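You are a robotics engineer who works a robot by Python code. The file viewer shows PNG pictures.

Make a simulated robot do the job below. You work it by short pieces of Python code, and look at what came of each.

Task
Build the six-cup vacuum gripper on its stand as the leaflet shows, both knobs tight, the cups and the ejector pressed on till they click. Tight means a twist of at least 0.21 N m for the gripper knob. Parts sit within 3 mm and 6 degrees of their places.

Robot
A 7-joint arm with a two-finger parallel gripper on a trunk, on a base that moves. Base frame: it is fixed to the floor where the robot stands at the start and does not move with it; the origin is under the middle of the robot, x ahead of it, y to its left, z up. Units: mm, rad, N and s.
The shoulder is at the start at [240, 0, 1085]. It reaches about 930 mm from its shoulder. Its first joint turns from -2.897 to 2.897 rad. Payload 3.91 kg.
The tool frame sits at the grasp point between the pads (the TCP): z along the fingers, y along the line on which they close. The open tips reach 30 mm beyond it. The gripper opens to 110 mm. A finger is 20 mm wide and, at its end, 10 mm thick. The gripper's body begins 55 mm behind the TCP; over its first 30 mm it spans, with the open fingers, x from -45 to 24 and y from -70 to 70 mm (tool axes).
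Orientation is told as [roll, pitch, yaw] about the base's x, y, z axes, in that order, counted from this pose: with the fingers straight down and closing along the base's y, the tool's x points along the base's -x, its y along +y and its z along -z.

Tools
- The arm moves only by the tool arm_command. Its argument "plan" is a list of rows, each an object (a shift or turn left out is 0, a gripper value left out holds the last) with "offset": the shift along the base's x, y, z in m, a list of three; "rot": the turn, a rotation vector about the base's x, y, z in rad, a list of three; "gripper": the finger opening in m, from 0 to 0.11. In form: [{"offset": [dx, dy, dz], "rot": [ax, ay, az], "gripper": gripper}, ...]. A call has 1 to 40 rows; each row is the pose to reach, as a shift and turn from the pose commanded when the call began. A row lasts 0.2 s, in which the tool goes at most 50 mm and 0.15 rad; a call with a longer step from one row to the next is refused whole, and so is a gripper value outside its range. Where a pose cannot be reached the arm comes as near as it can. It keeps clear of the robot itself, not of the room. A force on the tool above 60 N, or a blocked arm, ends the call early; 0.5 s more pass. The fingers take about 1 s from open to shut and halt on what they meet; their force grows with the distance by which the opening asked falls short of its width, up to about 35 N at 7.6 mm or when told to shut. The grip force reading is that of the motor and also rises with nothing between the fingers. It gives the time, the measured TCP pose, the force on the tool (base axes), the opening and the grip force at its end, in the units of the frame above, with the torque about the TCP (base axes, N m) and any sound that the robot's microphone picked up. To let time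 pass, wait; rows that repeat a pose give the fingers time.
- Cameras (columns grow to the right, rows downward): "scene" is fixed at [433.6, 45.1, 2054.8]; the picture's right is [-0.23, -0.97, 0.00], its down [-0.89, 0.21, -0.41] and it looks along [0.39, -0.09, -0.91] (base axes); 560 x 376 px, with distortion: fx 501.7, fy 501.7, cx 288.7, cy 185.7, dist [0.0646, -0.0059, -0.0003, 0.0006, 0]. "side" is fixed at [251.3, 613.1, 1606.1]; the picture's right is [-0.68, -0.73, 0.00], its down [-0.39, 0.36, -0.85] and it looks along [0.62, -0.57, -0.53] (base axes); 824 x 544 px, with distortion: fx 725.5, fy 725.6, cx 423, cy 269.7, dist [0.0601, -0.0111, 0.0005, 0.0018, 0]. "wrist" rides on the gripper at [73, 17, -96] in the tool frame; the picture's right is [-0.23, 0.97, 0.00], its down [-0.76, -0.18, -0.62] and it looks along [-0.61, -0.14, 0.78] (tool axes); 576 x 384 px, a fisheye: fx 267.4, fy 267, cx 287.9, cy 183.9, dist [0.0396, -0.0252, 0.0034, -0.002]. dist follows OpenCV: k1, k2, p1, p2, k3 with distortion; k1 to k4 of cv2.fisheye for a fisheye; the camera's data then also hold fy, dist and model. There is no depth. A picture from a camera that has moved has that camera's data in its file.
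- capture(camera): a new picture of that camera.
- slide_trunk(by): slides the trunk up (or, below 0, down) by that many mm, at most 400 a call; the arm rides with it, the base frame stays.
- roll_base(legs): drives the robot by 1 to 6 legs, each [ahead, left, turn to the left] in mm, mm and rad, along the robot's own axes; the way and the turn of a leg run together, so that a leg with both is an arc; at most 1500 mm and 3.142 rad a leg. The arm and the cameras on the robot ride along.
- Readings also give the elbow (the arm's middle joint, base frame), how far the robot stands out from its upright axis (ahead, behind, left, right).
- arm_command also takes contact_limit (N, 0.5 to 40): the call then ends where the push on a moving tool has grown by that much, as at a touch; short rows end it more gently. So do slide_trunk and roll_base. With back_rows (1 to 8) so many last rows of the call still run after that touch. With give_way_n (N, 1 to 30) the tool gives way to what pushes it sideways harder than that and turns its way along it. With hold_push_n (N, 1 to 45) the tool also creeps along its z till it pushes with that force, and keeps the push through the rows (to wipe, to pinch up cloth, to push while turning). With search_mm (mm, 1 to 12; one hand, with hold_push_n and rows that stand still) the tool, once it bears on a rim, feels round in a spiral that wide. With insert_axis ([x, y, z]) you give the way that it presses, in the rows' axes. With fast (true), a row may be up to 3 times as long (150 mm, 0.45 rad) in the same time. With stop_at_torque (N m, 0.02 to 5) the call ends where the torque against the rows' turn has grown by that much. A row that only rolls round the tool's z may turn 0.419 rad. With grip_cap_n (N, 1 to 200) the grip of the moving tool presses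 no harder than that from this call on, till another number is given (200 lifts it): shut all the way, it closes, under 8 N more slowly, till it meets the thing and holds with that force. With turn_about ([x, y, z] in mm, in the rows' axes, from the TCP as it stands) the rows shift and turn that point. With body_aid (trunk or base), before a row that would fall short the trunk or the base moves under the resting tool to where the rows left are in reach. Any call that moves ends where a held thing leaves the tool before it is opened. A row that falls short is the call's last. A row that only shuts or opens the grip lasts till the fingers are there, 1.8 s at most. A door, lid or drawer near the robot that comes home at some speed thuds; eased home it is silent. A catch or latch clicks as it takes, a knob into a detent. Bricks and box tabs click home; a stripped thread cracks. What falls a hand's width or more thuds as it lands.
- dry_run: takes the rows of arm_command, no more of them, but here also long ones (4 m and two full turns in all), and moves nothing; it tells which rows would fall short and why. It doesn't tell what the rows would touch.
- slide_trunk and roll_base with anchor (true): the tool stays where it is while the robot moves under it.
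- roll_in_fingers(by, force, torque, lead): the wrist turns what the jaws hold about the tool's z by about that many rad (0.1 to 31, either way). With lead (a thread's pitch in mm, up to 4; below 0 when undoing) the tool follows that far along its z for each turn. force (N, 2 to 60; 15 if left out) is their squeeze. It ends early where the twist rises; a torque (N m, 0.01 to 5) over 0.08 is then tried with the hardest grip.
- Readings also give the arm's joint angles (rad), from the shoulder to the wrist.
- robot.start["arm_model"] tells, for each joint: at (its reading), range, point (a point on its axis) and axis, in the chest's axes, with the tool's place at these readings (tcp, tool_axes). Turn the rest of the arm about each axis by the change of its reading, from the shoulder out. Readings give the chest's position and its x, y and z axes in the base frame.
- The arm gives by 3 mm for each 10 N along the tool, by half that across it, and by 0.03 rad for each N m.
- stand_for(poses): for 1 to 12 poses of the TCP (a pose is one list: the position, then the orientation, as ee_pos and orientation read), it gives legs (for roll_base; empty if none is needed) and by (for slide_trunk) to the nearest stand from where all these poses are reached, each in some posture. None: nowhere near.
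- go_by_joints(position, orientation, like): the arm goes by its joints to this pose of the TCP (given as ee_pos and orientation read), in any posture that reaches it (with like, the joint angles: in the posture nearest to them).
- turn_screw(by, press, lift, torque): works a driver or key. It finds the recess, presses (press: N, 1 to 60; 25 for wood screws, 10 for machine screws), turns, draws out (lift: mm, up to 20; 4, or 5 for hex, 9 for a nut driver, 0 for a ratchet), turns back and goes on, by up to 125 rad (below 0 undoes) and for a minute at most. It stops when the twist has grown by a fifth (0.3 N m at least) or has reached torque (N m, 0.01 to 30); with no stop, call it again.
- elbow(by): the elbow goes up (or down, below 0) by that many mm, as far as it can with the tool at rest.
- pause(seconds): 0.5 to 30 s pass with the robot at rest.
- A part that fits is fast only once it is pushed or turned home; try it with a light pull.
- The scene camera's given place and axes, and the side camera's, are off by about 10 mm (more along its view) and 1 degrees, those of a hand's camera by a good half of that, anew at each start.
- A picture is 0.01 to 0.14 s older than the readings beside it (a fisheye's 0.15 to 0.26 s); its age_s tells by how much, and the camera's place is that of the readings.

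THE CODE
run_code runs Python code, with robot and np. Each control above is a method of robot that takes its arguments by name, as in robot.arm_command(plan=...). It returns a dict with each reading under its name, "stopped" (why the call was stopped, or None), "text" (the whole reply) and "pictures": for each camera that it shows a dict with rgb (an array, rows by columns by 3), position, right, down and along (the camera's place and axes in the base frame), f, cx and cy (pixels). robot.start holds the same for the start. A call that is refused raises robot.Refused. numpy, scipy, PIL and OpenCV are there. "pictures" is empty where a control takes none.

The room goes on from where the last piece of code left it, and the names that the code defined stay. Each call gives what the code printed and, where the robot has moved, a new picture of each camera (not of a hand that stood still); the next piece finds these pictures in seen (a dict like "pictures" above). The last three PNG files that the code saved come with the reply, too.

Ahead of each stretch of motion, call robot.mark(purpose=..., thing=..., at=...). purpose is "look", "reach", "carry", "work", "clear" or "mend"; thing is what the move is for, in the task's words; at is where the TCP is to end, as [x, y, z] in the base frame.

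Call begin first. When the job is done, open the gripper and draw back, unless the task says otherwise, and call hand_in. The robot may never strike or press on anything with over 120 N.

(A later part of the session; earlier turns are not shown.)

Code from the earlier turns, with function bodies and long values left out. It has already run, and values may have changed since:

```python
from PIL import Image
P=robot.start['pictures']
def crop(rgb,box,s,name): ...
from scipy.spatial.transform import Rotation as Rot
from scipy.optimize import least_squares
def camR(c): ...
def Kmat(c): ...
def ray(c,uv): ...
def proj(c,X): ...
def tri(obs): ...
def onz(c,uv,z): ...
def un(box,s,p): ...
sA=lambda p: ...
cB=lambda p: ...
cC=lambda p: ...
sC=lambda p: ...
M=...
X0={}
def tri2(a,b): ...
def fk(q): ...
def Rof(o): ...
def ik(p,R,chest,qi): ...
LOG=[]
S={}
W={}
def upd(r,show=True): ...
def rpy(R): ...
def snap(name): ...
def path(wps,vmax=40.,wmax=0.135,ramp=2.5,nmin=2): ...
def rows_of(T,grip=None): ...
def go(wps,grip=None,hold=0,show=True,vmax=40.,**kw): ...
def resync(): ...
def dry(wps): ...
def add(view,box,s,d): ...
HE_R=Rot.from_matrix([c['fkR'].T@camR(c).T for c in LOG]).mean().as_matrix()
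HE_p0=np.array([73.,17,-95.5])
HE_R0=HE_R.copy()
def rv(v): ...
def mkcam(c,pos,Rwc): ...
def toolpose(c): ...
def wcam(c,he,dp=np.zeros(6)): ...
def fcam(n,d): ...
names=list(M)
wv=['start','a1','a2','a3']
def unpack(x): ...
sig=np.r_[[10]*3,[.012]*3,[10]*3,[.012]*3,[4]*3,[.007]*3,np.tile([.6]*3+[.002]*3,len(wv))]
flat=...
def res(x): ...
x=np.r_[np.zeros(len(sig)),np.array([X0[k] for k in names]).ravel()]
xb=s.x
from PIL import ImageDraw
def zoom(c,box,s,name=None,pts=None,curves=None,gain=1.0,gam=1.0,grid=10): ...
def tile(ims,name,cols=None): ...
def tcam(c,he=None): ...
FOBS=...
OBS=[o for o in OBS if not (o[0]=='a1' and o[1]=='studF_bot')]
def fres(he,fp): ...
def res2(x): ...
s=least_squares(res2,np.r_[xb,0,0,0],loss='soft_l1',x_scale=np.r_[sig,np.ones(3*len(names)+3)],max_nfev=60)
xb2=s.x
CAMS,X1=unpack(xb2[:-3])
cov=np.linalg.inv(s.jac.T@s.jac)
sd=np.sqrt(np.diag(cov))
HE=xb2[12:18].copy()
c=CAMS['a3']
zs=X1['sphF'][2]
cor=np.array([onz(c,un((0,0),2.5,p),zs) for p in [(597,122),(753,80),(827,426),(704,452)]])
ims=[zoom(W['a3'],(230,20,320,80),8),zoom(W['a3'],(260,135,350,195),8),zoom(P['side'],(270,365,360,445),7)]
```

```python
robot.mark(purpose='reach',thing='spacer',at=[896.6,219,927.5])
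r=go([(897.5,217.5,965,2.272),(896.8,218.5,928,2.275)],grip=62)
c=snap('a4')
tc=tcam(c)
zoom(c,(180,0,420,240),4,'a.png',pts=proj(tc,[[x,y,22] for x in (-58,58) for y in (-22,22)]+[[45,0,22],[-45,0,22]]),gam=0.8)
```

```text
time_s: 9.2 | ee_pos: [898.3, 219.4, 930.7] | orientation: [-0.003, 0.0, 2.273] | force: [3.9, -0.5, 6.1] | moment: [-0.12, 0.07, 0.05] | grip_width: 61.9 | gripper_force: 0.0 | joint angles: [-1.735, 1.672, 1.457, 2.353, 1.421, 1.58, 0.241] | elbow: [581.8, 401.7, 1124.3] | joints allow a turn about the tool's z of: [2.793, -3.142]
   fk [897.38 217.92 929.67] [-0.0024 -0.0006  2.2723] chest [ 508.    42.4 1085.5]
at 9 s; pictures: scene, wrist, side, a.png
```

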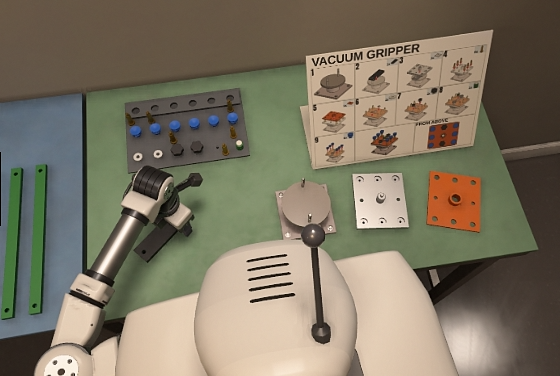

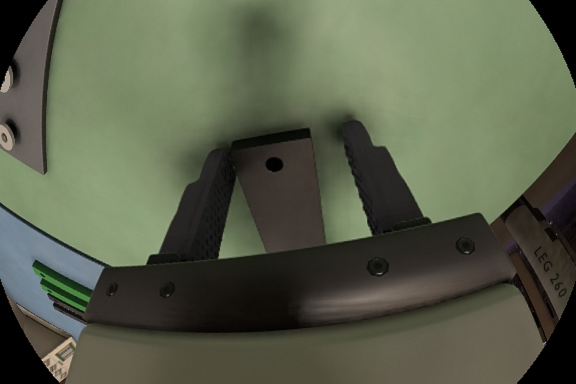

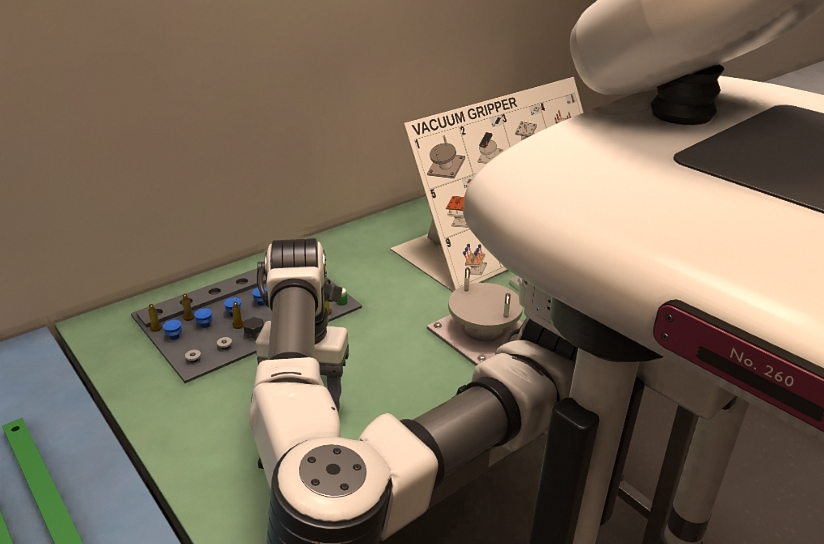

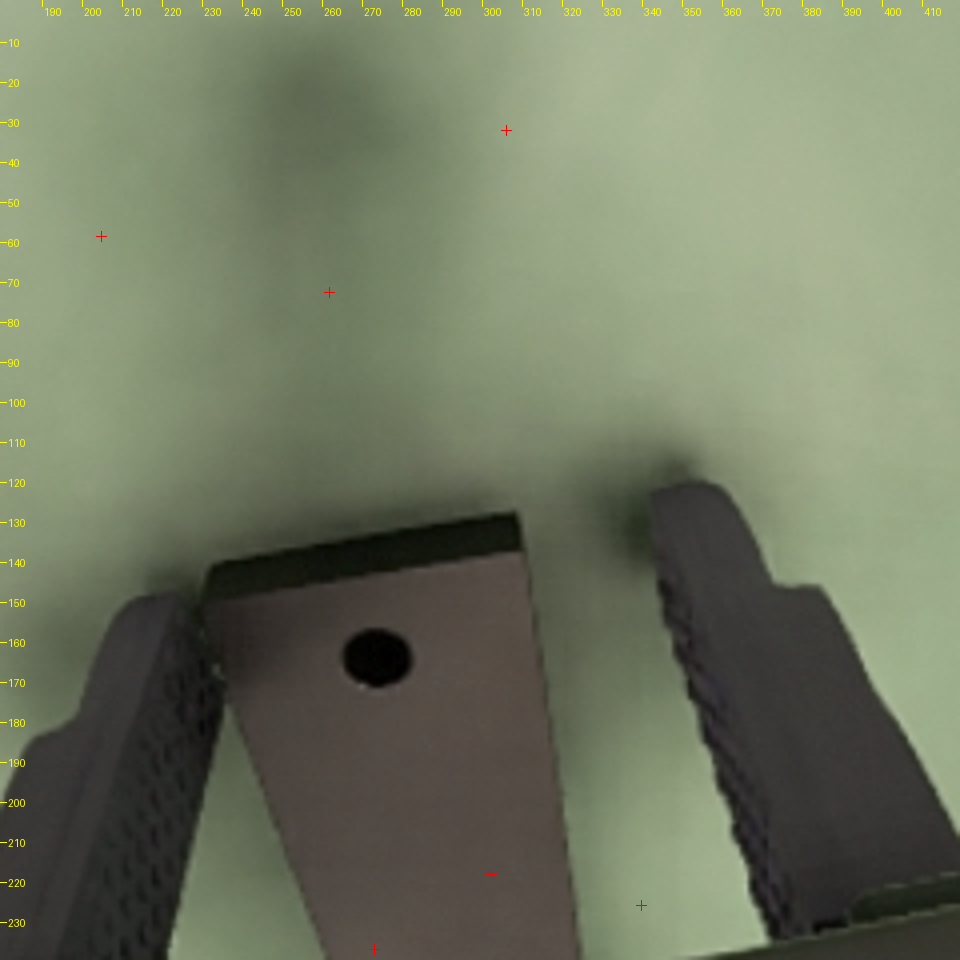

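```python
c=W['a4']; tc=tcam(c)
def ont(tc,uv,z):
    d=ray(tc,uv); return tc['position']+d*((z-tc['position'][2])/d[...,2])[...,None]
for z in (18,20,22,24,26):
    a=ont(tc,(230.2,149.8),z); b=ont(tc,(310.5,136.8),z); print(z,a,b,np.linalg.norm(a-b),ont(tc,(273.7,163.8),z))
for z in (28,30,32,34,36):
    a=ont(tc,(232.2,140.5),z); b=ont(tc,(308.8,127.2),z); print('bottom',z,a,b,np.linalg.norm(a-b))
ims=[zoom(c,(0,50,70,190),6),zoom(seen['scene'],(115,130,255,270),6)]
tile(ims,'a.png')
d=np.abs(seen['scene']['rgb'].astype(int)-P['scene']['rgb']).max(2).astype(np.uint8)
zoom(np.dstack([d]*3),(100,20,520,280),3,'b.png',gain=3,grid=0)
```

```text
18 [ 13.2363 -24.6336  18.    ] [11.1987 14.565  18.    ] 39.25154571598214 [ 0.2723 -6.0558 18.    ]
20 [ 12.1806 -25.3819  20.    ] [10.1061 14.5249 20.    ] 39.96074489846225 [-1.0177 -6.4685 20.    ]
22 [ 11.1248 -26.1303  22.    ] [ 9.0135 14.4848 22.    ] 40.66994408094237 [-2.3077 -6.8812 22.    ]
24 [ 10.069  -26.8786  24.    ] [ 7.9209 14.4448 24.    ] 41.379143263422485 [-3.5977 -7.2938 24.    ]
26 [  9.0132 -27.6269  26.    ] [ 6.8283 14.4047 26.    ] 42.0883424459026 [-4.8877 -7.7065 26.    ]
bottom 28 [ 13.0481 -25.4277  28.    ] [11.3137 14.5161 28.    ] 39.98147520298609
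bottom 30 [ 12.0767 -26.1272  30.    ] [10.3136 14.4785 30.    ] 40.64400927502499
bottom 32 [ 11.1053 -26.8267  32.    ] [ 9.3134 14.4409 32.    ] 41.30654334706389
bottom 34 [ 10.1339 -27.5262  34.    ] [ 8.3133 14.4034 34.    ] 41.96907741910278
bottom 36 [  9.1625 -28.2257  36.    ] [ 7.3131 14.3658 36.    ] 42.63161149114169
at 9 s; pictures: a.png, b.png
```

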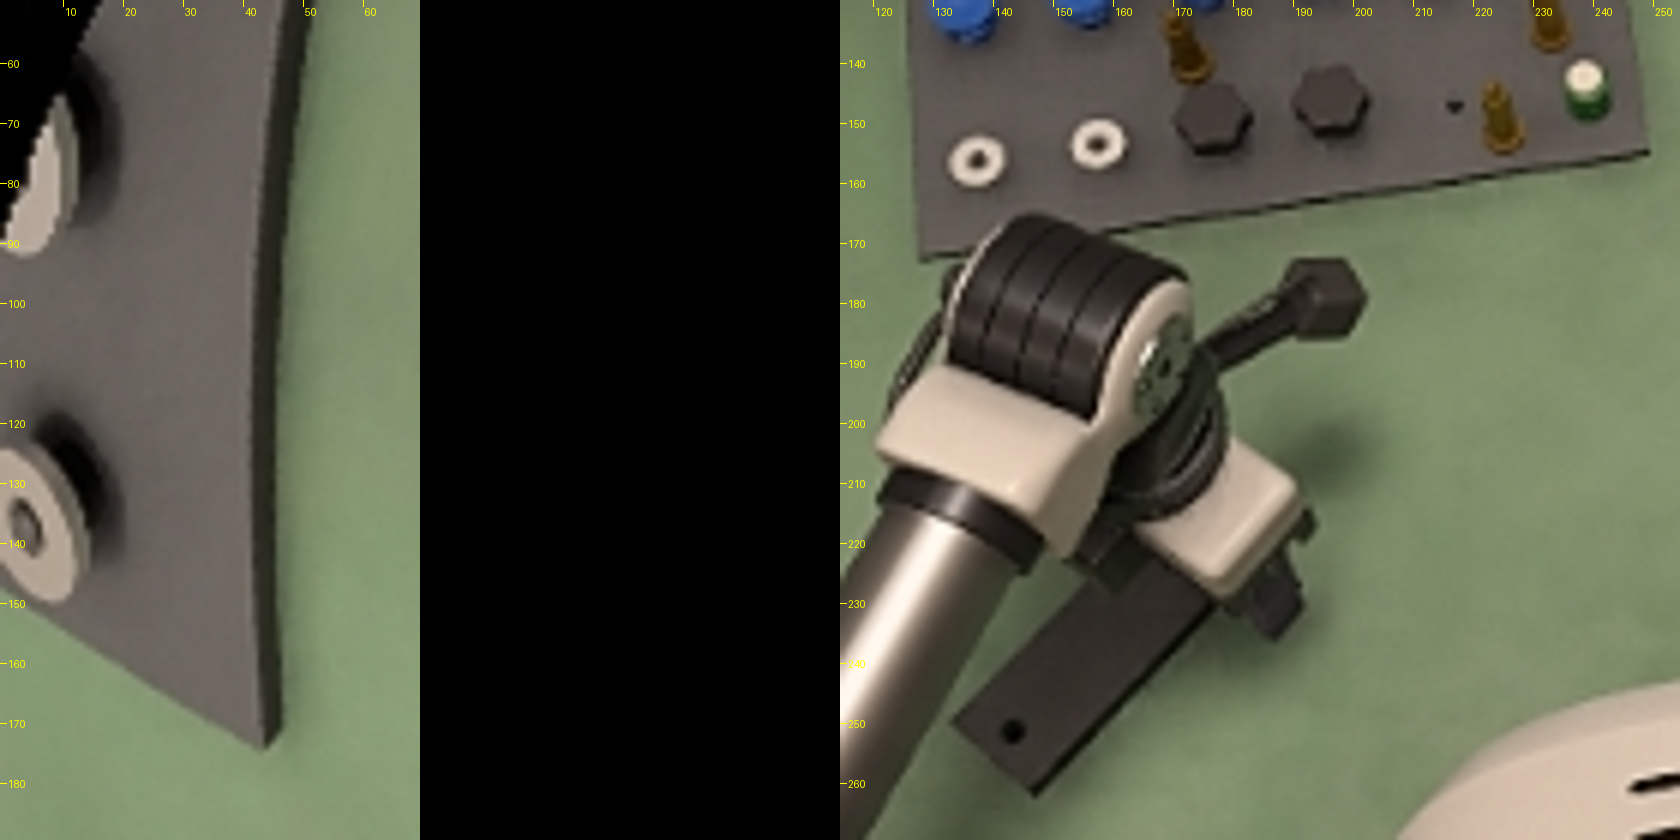

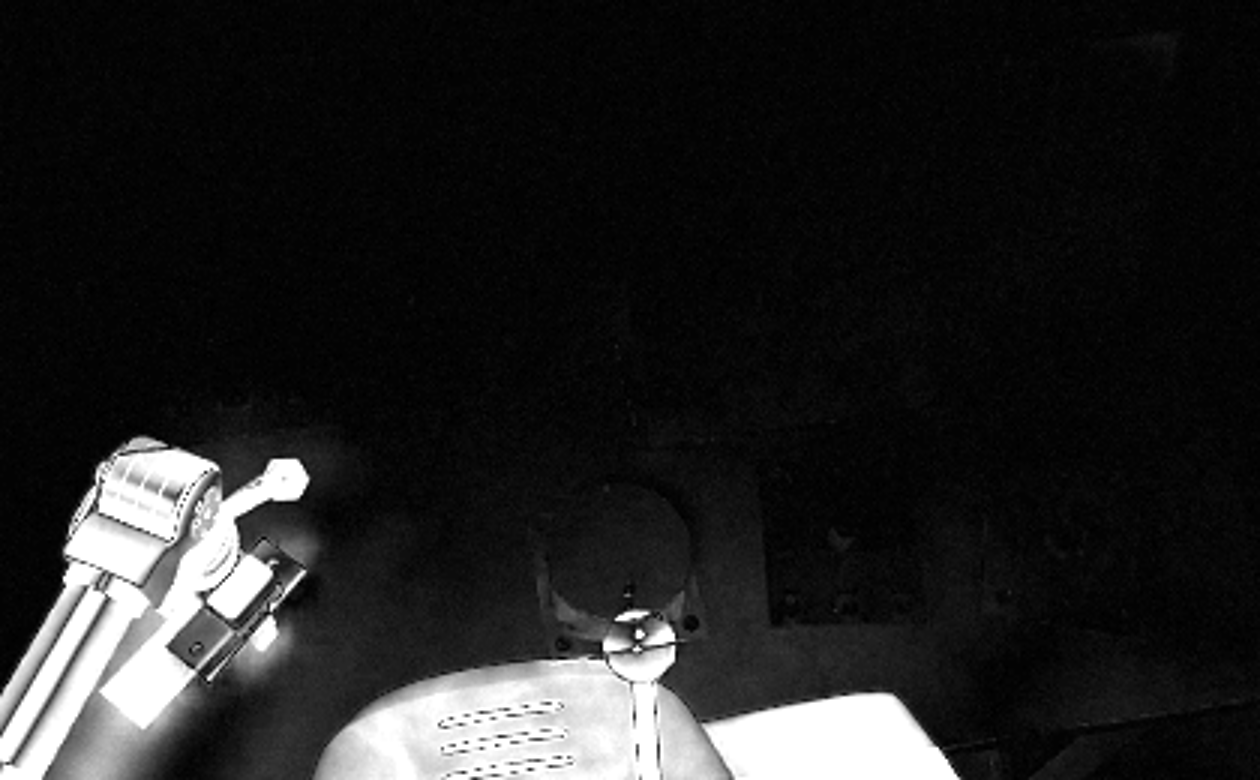

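```python
cs=CAMS['scene']
new=np.array([onz(cs,p,906) for p in [(133,249.5),(147,262.3),(143.2,251.3)]]); print(new,np.linalg.norm(new[0]-new[1]))
old=np.array([onz(cs,cC(p),906) for p in [(281,1088),(381,1163),(355,1093),(511,834),(609,909)]]); print(old,np.linalg.norm(old[0]-old[1]),np.linalg.norm(old[3]-old[4]))
c4=wcam(W['a4'],HE); print(c4['position'],W['a4']['position'])
print(proj(c4,X1['trayNL']),proj(c4,X1['w1']))
print(onz(c4,(273.7,163.8),906), onz(c4,(230.2,149.8),906), onz(c4,(310.5,136.8),906))
c=snap('a4b'); rs=robot.capture(camera='scene')['pictures']['scene']
tile([zoom(c,(180,80,420,260),3.5),zoom(rs,(115,160,235,270),6)],'a.png')
```

```text
[[850.3966 331.4064 906.    ]
 [812.0124 302.7845 906.    ]
 [840.5978 308.6277 906.    ]] 47.880647389932214
[[875.0121 277.9808 906.    ]
 [840.8072 248.1984 906.    ]
 [867.5726 253.7124 906.    ]
 [950.9664 188.4983 906.    ]
 [915.0985 159.1675 906.    ]] 45.35377201084374 46.333557467188584
[ 931.1228  152.9096 1022.8114] [ 931.6  152.5 1025.5]
[ 44.1168 181.0201] [  3.5276 145.8619]
[901.0797 226.2921 906.    ] [924.8987 228.5361 906.    ] [891.921  203.3932 906.    ]
at 9 s; pictures: a.png
```

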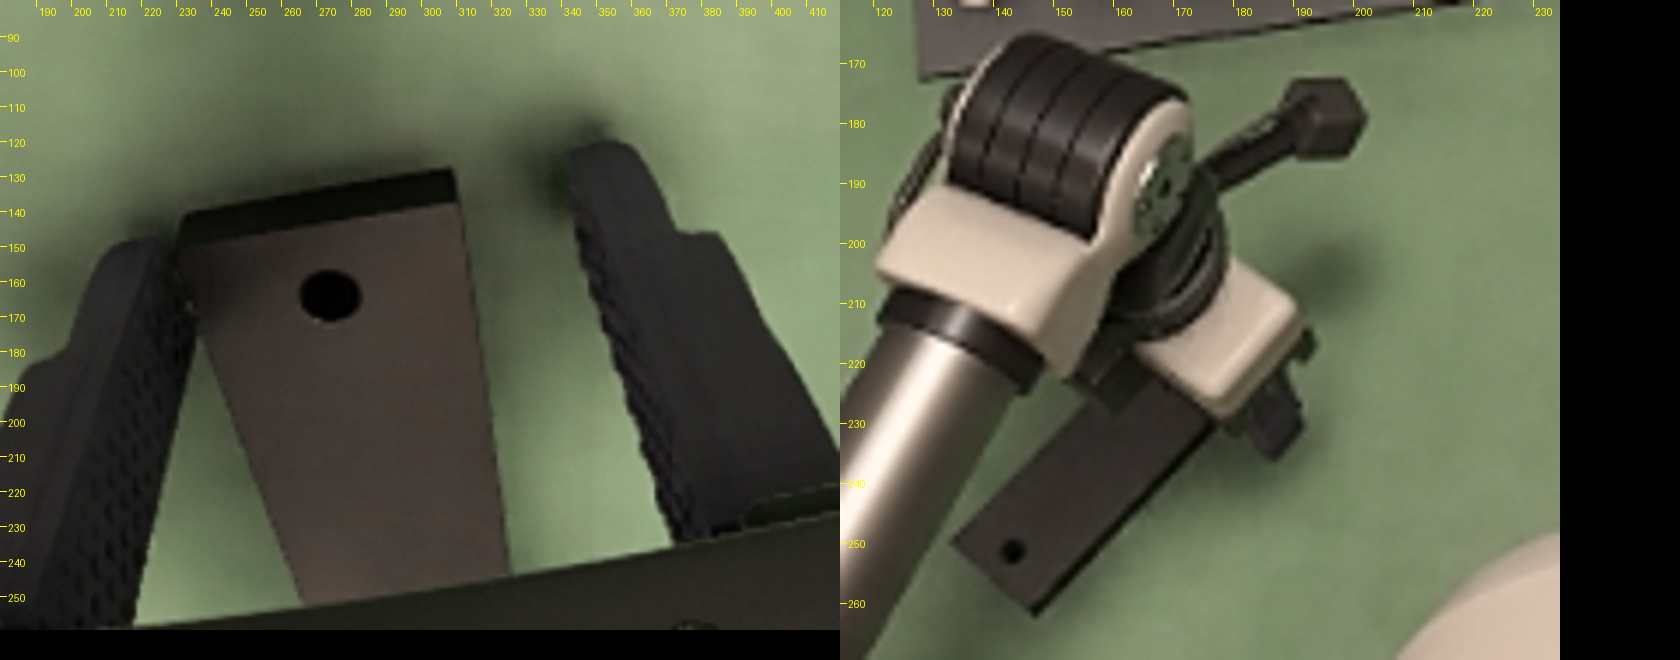

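```python
r=upd(robot.pause(seconds=0.5))
c=snap('a5'); rs=robot.capture(camera='scene')['pictures']['scene']
tile([zoom(c,(180,80,420,260),3.5),zoom(rs,(115,160,235,270),6)],'a.png')
zoom(c,(0,50,70,210),6,'b.png')
```

```text
time_s: 9.7 | ee_pos: [898.1, 219.3, 930.7] | orientation: [-0.001, 0.0, 2.273] | force: [2.5, -0.2, 5.6] | mean force: [1.9, -0.34, 6.53] | moment: [-0.04, 0.0, 0.04] | grip_width: 62.0 | gripper_force: 0.0 | joint angles: [-1.735, 1.672, 1.456, 2.353, 1.419, 1.581, 0.241] | elbow: [581.8, 401.7, 1124.3]
   fk [897.21 217.62 929.72] [-0.001  -0.0008  2.2722] chest [ 508.1   42.3 1085.3]
at 10 s; pictures: scene, wrist, side, a.png, b.png
```

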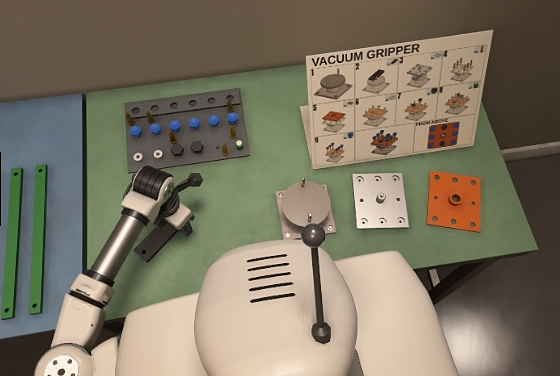

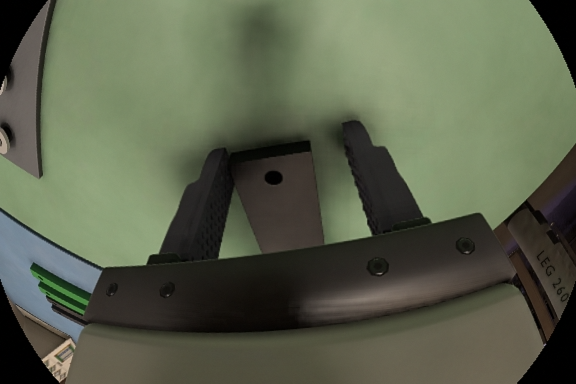

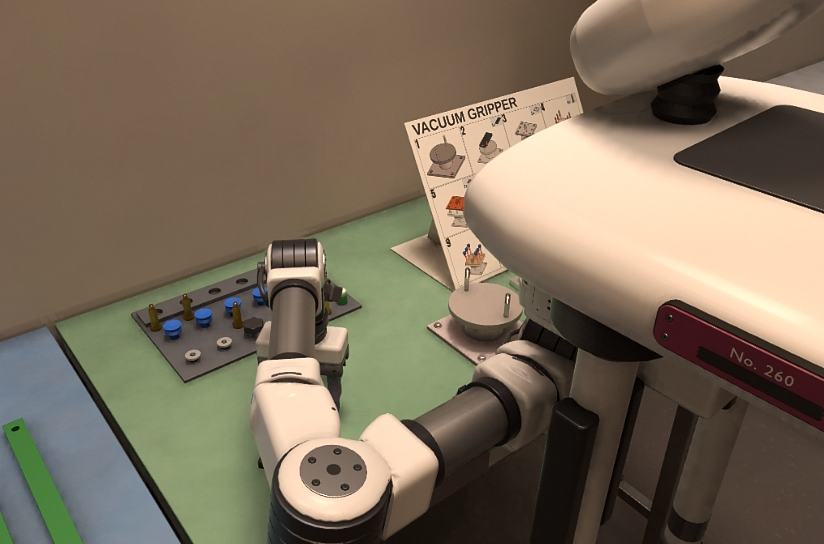

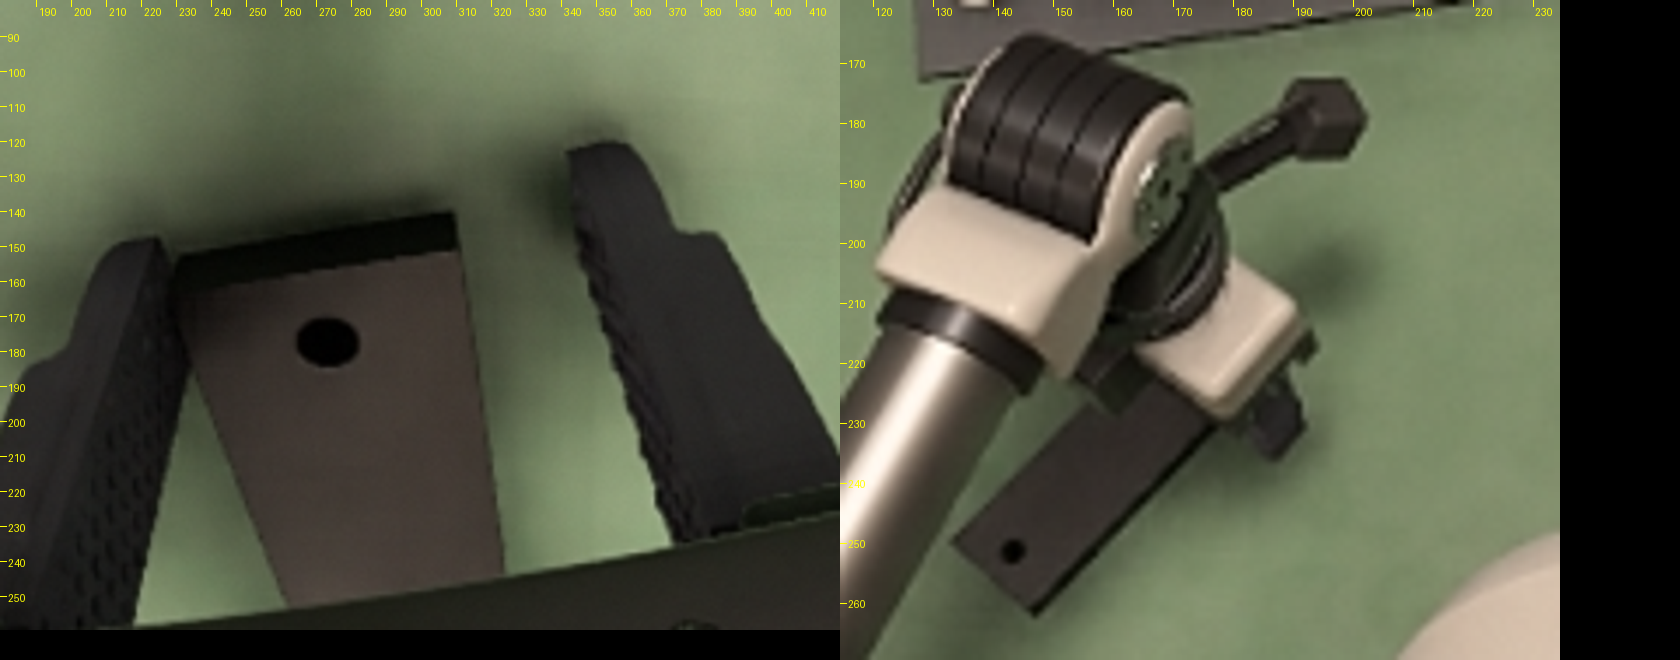

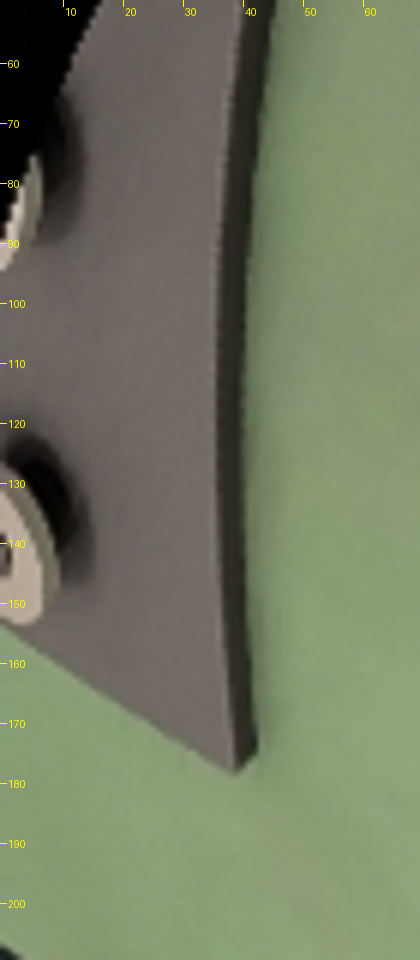

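```python
c=W['a5']; tc=tcam(c)
for z in (18,20,22):
    a=ont(tc,(228.5,163.5),z); b=ont(tc,(310.3,150.8),z); e1=ont(tc,(261.5,252.5),z); e2=ont(tc,(323.3,243),z); e3=ont(tc,(236,190),z)
    print(z,a,b,np.linalg.norm(a-b),'hole',ont(tc,(273.2,177.2),z),e1,e2,e3)
a=ont(tc,(231,152.3),30); b=ont(tc,(309.3,139.7),30); print(a,b,np.linalg.norm(a-b))
c5=wcam(c,HE); h1=onz(c5,(273.2,177.2),910); h2=onz(cs,(143.2,251.3),910); print(h1,h2,np.linalg.norm(h1-h2),np.arctan2(*(h2-h1)[[1,0]]))
print(onz(c5,(38.5,178),904),X1['trayNL'],onz(cs,M['trayNL'][0],904))
```

```text
18 [  5.8174 -28.2632  18.    ] [ 3.6327 13.1013 18.    ] 41.42209147507237 hole [-7.7757 -8.4347 18.    ] [-67.862  -32.8051  18.    ] [-67.4084   9.5708  18.    ] [-11.5259 -30.3829  18.    ]
20 [  4.6276 -29.0771  20.    ] [ 2.4034 13.0347 20.    ] 42.17050820299696 hole [-9.2111 -8.8904 20.    ] [-70.3831 -33.7011  20.    ] [-69.9212   9.4405  20.    ] [-13.029  -31.2351  20.    ]
22 [  3.4378 -29.891   22.    ] [ 1.1741 12.9682 22.    ] 42.918924930921555 hole [-10.6466  -9.346   22.    ] [-72.9041 -34.597   22.    ] [-72.4341   9.3101  22.    ] [-14.5322 -32.0873  22.    ]
[  5.2909 -29.235   30.    ] [ 3.0803 13.4019 30.    ] 42.69418737472653
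[898.4454 231.407  910.    ] [839.1698 307.725  910.    ] 96.63347074164163 2.2311631282581823
[1060.5173  318.1364  904.    ] [1059.848   325.8642  898.9856] [1056.8156  325.2021  904.    ]
at 10 s; pictures: none, as the robot has not moved
```

```python
p,R=toolpose(W['a5'])
tgt=p+R@np.array([-54.1,-11.3,0]); mid=p+R@np.array([-6,-7.5,0]); print(tgt,mid)
robot.mark(purpose='reach',thing='spacer',at=[float(tgt[0]),float(tgt[1]),932.5])
r=go([(mid[0],mid[1],935,2.26),(tgt[0],tgt[1],933,2.2187)],grip=64,hold=2,vmax=20)
c=snap('a6'); tc=tcam(c)
zoom(c,(180,0,420,250),4,'a.png',pts=proj(tc,[[x,y,23] for x in (-58,58) for y in (-21,21)]+[[45,0,23],[-45,0,23]]),gam=0.8)
```

```text
[871.3598 267.0684 930.2438] [899.5111 227.8823 930.2213]
time_s: 11.4 | ee_pos: [871.0, 266.6, 933.5] | orientation: [0.002, 0.002, 2.221] | force: [-0.8, -0.3, -0.2] | mean force: [-0.28, -0.48, -0.09] | moment: [0.0, 0.0, 0.01] | grip_width: 63.8 | gripper_force: 0.1 | joint angles: [-1.88, 1.655, 1.443, 2.328, 1.421, 1.604, 0.461] | elbow: [534.9, 394.0, 1120.0] | joints allow a turn about the tool's z of: [2.443, -3.491]
   fk [871.77 265.91 932.81] [0.     0.0015 2.2208] chest [ 508.3   42.5 1085.3]
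at 11 s; pictures: scene, wrist, side, a.png
```

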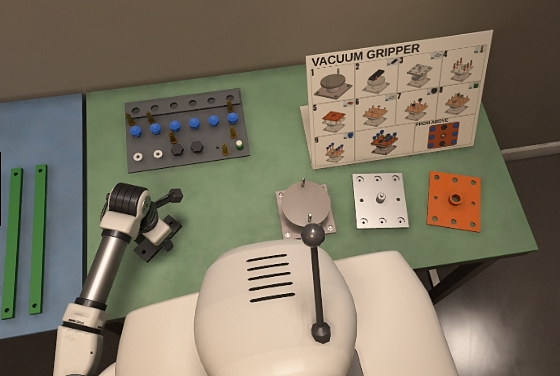

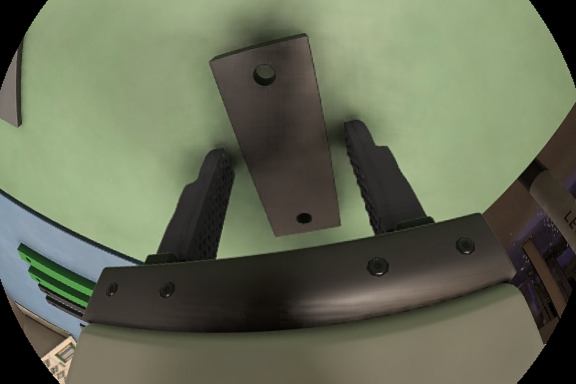

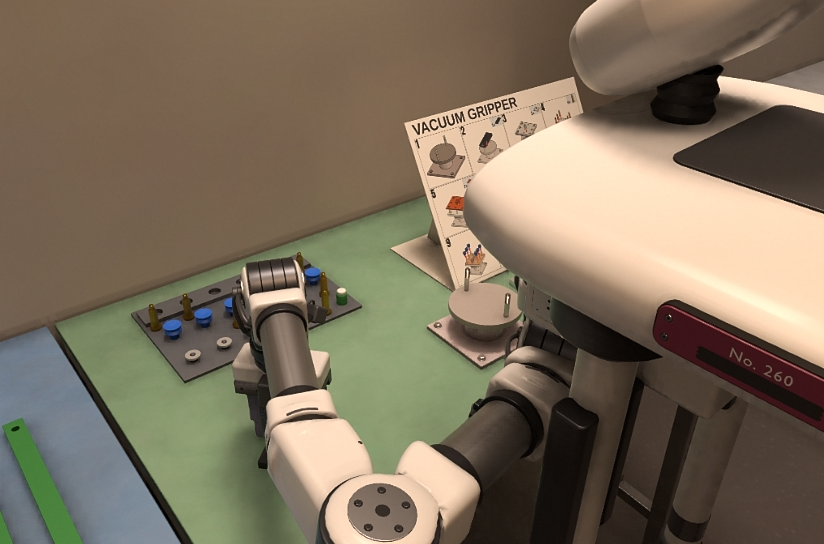

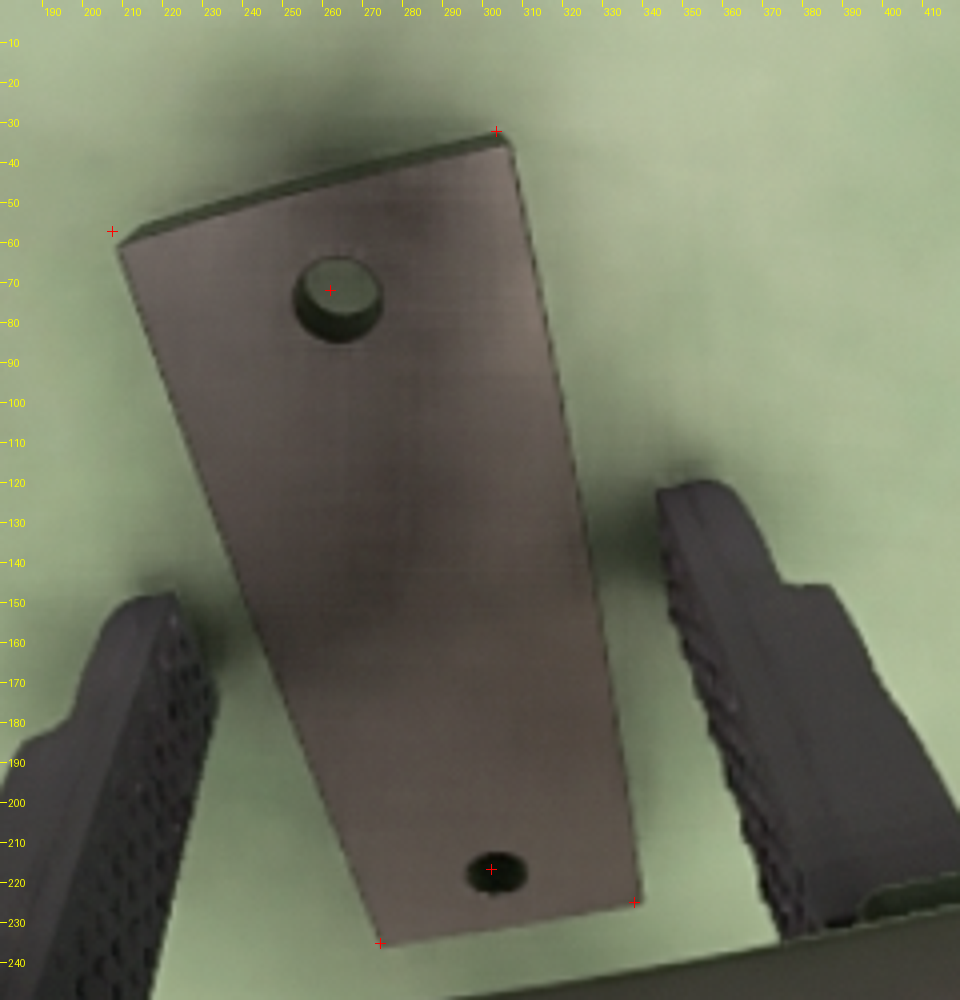

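```python
def grip(g,show=True,**kw):
    return upd(robot.arm_command(plan=[{'gripper':g/1000}],**kw),show)
r=grip(0)
robot.mark(purpose='carry',thing='spacer',at=[856.5,-88,1045])
wps=[(872,264,975,2.23),(890,170,1045,2.5),(885,10,1060,2.9),(856.5,-88,1048,3.079)]
T=dry(wps)
if 38<S['grip_width']<44:
    r=go(wps,hold=2)
    c=snap('b1'); zoom(c,(150,0,430,260),4,'a.png',gam=0.8)
```

```text
time_s: 12.8 | ee_pos: [871.1, 266.6, 933.5] | orientation: [0.002, 0.0, 2.221] | force: [-0.2, 0.7, 0.0] | mean force: [0.13, 0.05, 0.11] | moment: [0.01, 0.03, -0.01] | grip_width: 43.2 | gripper_force: 34.9 | joint angles: [-1.88, 1.655, 1.443, 2.328, 1.421, 1.604, 0.461] | elbow: [534.9, 394.0, 1120.0] | joints allow a turn about the tool's z of: [2.443, -3.491]
   fk [871.77 265.91 932.81] [0.     0.0015 2.2208] chest [ 508.3   42.5 1085.3]
14 every row is in reach
time_s: 16.1 | ee_pos: [855.1, -88.1, 1046.4] | orientation: [0.001, -0.002, 3.08] | force: [0.4, 0.4, -2.0] | mean force: [0.04, -0.12, -1.39] | moment: [0.0, -0.01, 0.04] | grip_width: 43.2 | gripper_force: 34.8 | joint angles: [-0.855, 1.922, 1.115, 2.403, 1.004, 1.595, -1.58] | elbow: [851.2, 275.5, 1222.3] | joints allow a turn about the tool's z of: [4.712, -1.571]
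   fk [ 856.06  -89.12 1046.72] [-0.0003  0.0005  3.0806] chest [ 508.4   42.5 1085.7]
at 16 s; pictures: scene, wrist, side, a.png
```

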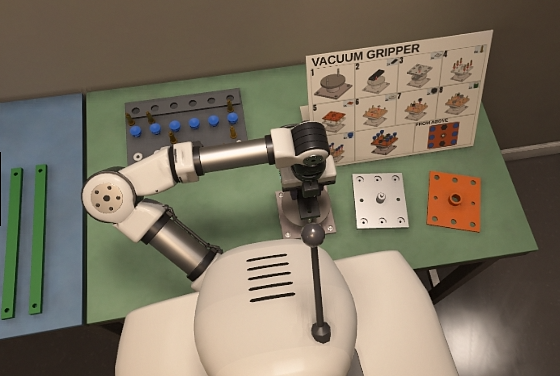

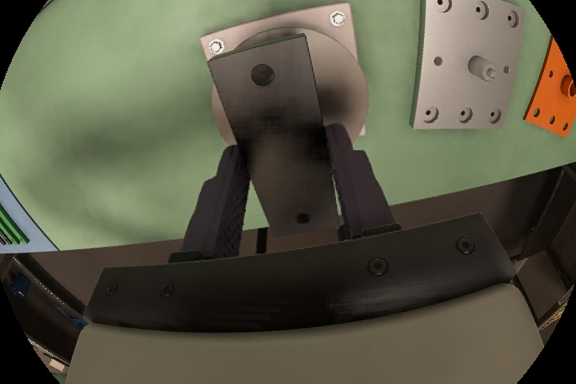

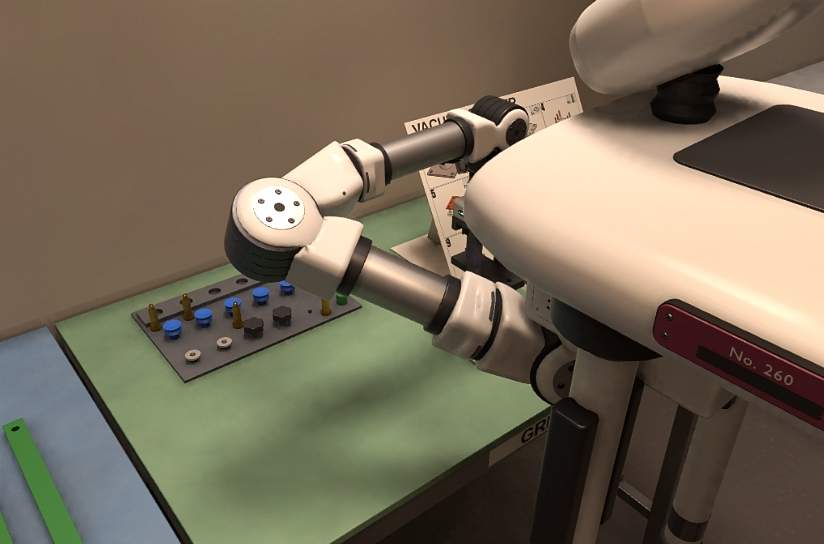

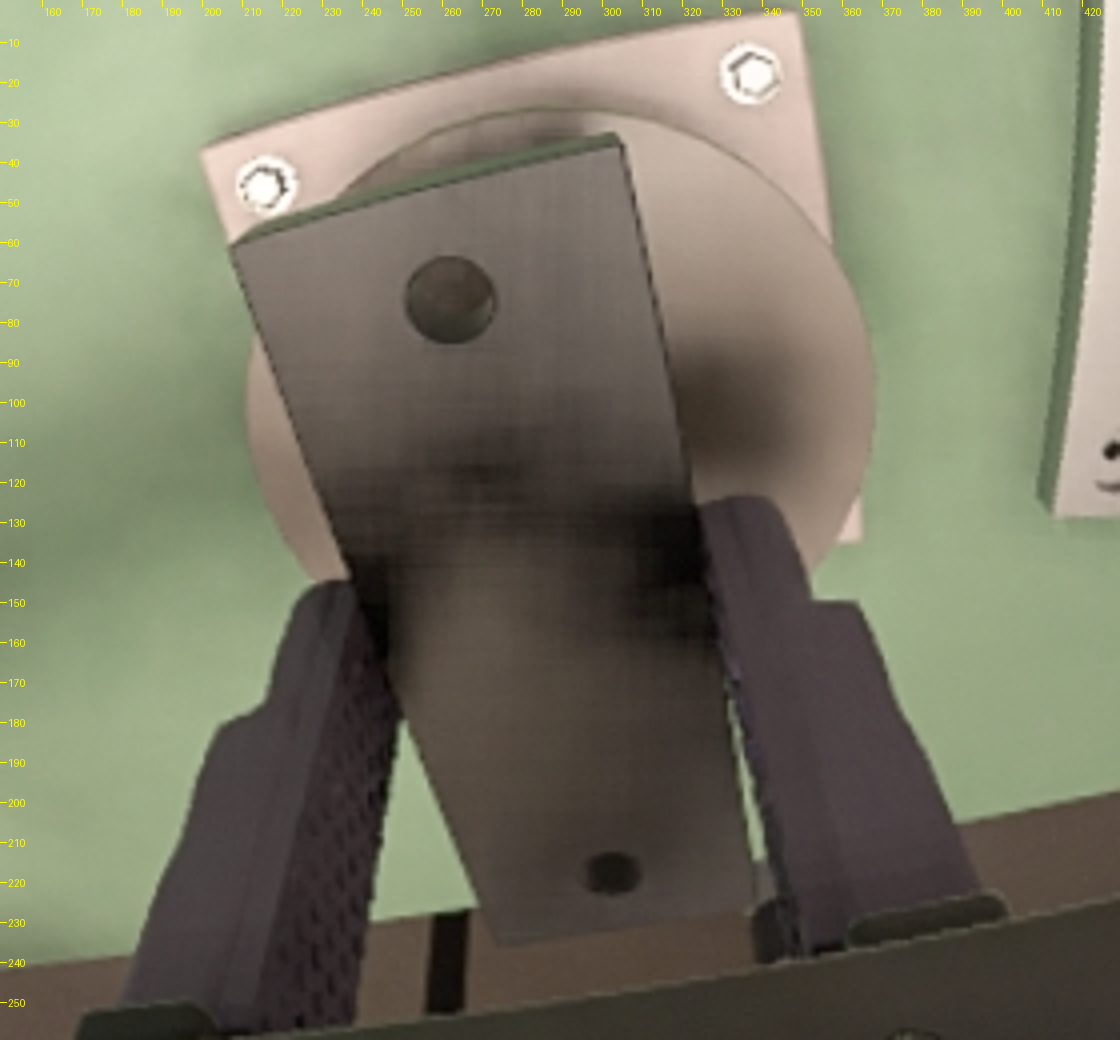

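```python
from scipy.ndimage import map_coordinates, gaussian_filter
class Trk(dict):
    def __init__(s,d): super().__init__(d); s.used=set()
    def __getitem__(s,k): s.used.add(k); return dict.__getitem__(s,k)
V={}; PR={}
def par(k,v,sg,reset=False):
    if reset or k not in V: V[k]=float(v)
    PR[k]=(float(v),float(sg))
def vec(v,n,m=3): return np.array([v[n+str(i)] for i in range(m)])
for i in range(3):
    par('hp%d'%i,0,4); par('hr%d'%i,0,.007); V['hp%d'%i]=HE[i]; V['hr%d'%i]=HE[3+i]
    for j,n in enumerate(('scene','side')):
        par(n+'p%d'%i,0,10); par(n+'r%d'%i,0,.012); V[n+'p%d'%i]=xb2[6*j+i]; V[n+'r%d'%i]=xb2[6*j+3+i]
par('df',0,0.3); par('dcx',0,0.3); par('dcy',0,0.3)
IMG={'scene':P['scene'],'side':P['side']}
def addview(n,sp=0.6,sr=0.0015,syaw=None):
    IMG[n]=W[n]; W[n]['tp']=toolpose(W[n])
    for i in range(3): par(n+'p%d'%i,0,sp); par(n+'r%d'%i,0,syaw if (i==2 and syaw) else sr)
def tpose(n,v=None):
    v=V if v is None else v; p,R=W[n]['tp']; return p+vec(v,n+'p'),rv(vec(v,n+'r'))@R
def vcam(n,v=None,tool=False):
    v=V if v is None else v
    if n in('scene','side'): return fcam(n,np.r_[vec(v,n+'p'),vec(v,n+'r')])
    hp=HE_p0+vec(v,'hp'); hR=rv(vec(v,'hr'))@HE_R0
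    if tool: c=mkcam(W[n],hp,hR)
    else:
        p,R=tpose(n,v); c=mkcam(W[n],p+R@hp,R@hR)
    c['f']+=v['df']; c['fy']+=v['df']; c['cx']+=v['dcx']; c['cy']+=v['dcy']
    return c
def place(v,o,L):
    """local points (n,3) of an object with x,y,yaw to the world; z is absolute"""
    a=v[o+'yaw']; c,s=np.cos(a),np.sin(a); L=np.atleast_2d(L)
    return np.c_[v[o+'x']+c*L[:,0]-s*L[:,1],v[o+'y']+s*L[:,0]+c*L[:,1],L[:,2]]
def ev(v,e):
    return eval(e,{'np':np},v) if isinstance(e,str) else e
_cc={}
def E(v,e):
    if not isinstance(e,str): return e
    if e not in _cc: _cc[e]=compile(e,'e','eval')
    return eval(_cc[e],{},v)
def circ(o,x,y,z,r,n=24,a0=0,a1=360):
    t=np.radians(np.linspace(a0,a1,n,endpoint=(a1-a0)<360))
    def f(v,cam,dt=0): 
        rr=E(v,r); return place(v,o,np.c_[E(v,x)+rr*np.cos(t+dt),E(v,y)+rr*np.sin(t+dt),np.full(n,E(v,z))])
    return f
def line(o,a,b,n=12,t0=0.06,t1=0.94):
    t=np.linspace(t0,t1,n)
    def f(v,cam,dt=0):
        A=np.array([E(v,e) for e in a],float); B=np.array([E(v,e) for e in b],float); return place(v,o,A+np.outer(t+dt,B-A))
    return f
def cyl(o,x,y,z0,z1,r,side,n=8):
    t=np.linspace(0,1,n)
    def f(v,cam,dt=0):
        c=place(v,o,[[E(v,x),E(v,y),0]])[0]; d=cam['position'][:2]-c[:2]; D=np.linalg.norm(d); rr=E(v,r)
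        a=np.arctan2(d[1],d[0])+side*np.arccos(min(rr/D,1)); za,zb=E(v,z0),E(v,z1)
        return np.c_[np.full(n,c[0]+rr*np.cos(a)),np.full(n,c[1]+rr*np.sin(a)),za+(t+dt)*(zb-za)]
    return f
def pnt(o,x,y,z): return lambda v,cam,dt=0: place(v,o,[[E(v,x),E(v,y),E(v,z)]])
def fimg(n):
    c=IMG[n]
    if 'fi' not in c: c['fi']=gaussian_filter((c['rgb']/255.),(0.5,0.5,0))
    return c['fi']
class F:
    def __init__(s,view,fn,tag='',tool=False,uv=None,sg=0.3,keep=None,thr=0.02):
        s.view,s.fn,s.tag,s.tool,s.uv,s.sg,s.keep,s.thr=view,fn,tag,tool,uv,sg,keep,thr
    def pr(s,v,dt=0):
        cam=vcam(s.view,v,s.tool); return proj(cam,s.fn(v,cam,dt))
    def measure(s,w=2.0):
        if s.uv is not None: return
        uv=s.pr(V); t=s.pr(V,1e-3)-uv; t/=np.linalg.norm(t,axis=1)[:,None]+1e-12; nn=np.c_[-t[:,1],t[:,0]]
        I=fimg(s.view); d=np.arange(-w-1,w+1.01,0.25)
        Q=uv[:,None,None,:]+d[None,:,None,None]*nn[:,None,None,:]+np.array([-.7,0,.7])[None,None,:,None]*t[:,None,None,:]
        pf=np.stack([map_coordinates(I[...,k],[Q[...,1],Q[...,0]],order=1,mode='nearest').mean(2) for k in range(3)],-1)
        g=np.linalg.norm(pf[:,4:]-pf[:,:-4],axis=-1); dd=d[2:-2]
        ok=np.zeros(len(uv),bool); off=np.zeros(len(uv))
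        for i in range(len(uv)):
            gi=g[i]; pk=[j for j in range(2,len(gi)-2) if gi[j]>=gi[j-1] and gi[j]>gi[j+1] and gi[j]>s.thr]
            if not pk: continue
            j=max(pk,key=lambda j:gi[j]*np.exp(-0.5*(dd[j]/(0.7*w))**2))
            a,b,c=gi[j-2],gi[j],gi[j+2]; den=a-2*b+c
            off[i]=dd[j]+(np.clip(0.25*(a-c)/den,-.4,.4) if den<0 else 0); ok[i]=True
        H,Wd=I.shape[:2]; ok&=(uv[:,0]>3)&(uv[:,0]<Wd-4)&(uv[:,1]>3)&(uv[:,1]<H-4)
        if s.keep is not None: ok&=s.keep(uv)
        s.ok,s.n,s.e=ok,nn[ok],(uv+off[:,None]*nn)[ok]
    def res(s,v):
        p=s.pr(v)
        if s.uv is not None: return (p[0]-s.uv)/s.sg
        return ((p[s.ok]-s.e)*s.n).sum(1)/s.sg
def solve(FS,free=None,it=4,ws=(2.5,2,1.5,1.2),verb=True,c=1.5):
    for w in ws:
        for f in FS: f.measure(w)
        for _ in range(it):
            blocks=[]; keys={}
            for f in FS:
                t=Trk(V); r0=f.res(t)
                if len(r0)==0: continue
                us=[k for k in t.used if (free is None or free(k)) and PR[k][1]>0]; J=[]
                for k in us:
                    h=1e-3*min(PR[k][1],1); x0=V[k]; V[k]=x0+h; J.append((f.res(V)-r0)/h); V[k]=x0; keys.setdefault(k,len(keys))
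                blocks.append((r0,us,np.array(J).T))
            n=len(keys); H=np.zeros((n,n)); g=np.zeros(n)
            for r0,us,J in blocks:
                if not us: continue
                wt=1/(1+(r0/c)**2); ix=[keys[k] for k in us]
                H[np.ix_(ix,ix)]+=J.T@(J*wt[:,None]); g[ix]+=J.T@(wt*r0)
            for k,i in keys.items(): H[i,i]+=1/PR[k][1]**2; g[i]+=(V[k]-PR[k][0])/PR[k][1]**2
            dx=-np.linalg.solve(H,g)
            for k,i in keys.items(): V[k]+=dx[i]
    sd=np.sqrt(np.diag(np.linalg.inv(H))); SD.update({k:sd[i] for k,i in keys.items()})
    rr=np.concatenate([f.res(V)*f.sg for f in FS])
    if verb: print('n',len(rr),'median |res| px',np.median(np.abs(rr)).round(3))
SD={}
def show(*ks): print('  '.join('%s=%.*f(%.*f)'%(k,4 if abs(PR[k][1])<0.3 else 2,V[k],4 if abs(PR[k][1])<0.3 else 2,SD.get(k,0)) for k in ks))
def draw(n,FS,box,s,name=None,**kw):
    cur=[]; pts=[]
    for f in FS:
        if f.view!=n: continue
        p=f.pr(V)
        if f.uv is not None: pts.append(p[0])
        else: cur.append(p[f.ok] if hasattr(f,'ok') else p)
    return zoom(IMG[n],box,s,name,pts=pts,curves=cur,**kw)
for n in ('start','a5','a6','b1'): addview(n)
for n in ('a1','a2','a3'): addview(n,5,0.005,0.02)
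zoom(W['b1'],(400,0,576,150),7,'a.png')
tile([zoom(W['a2'],(225,5,410,195),5),zoom(W['a2'],(95,0,260,85),5)],'b.png')
```

```text
at 16 s; pictures: a.png, b.png
```

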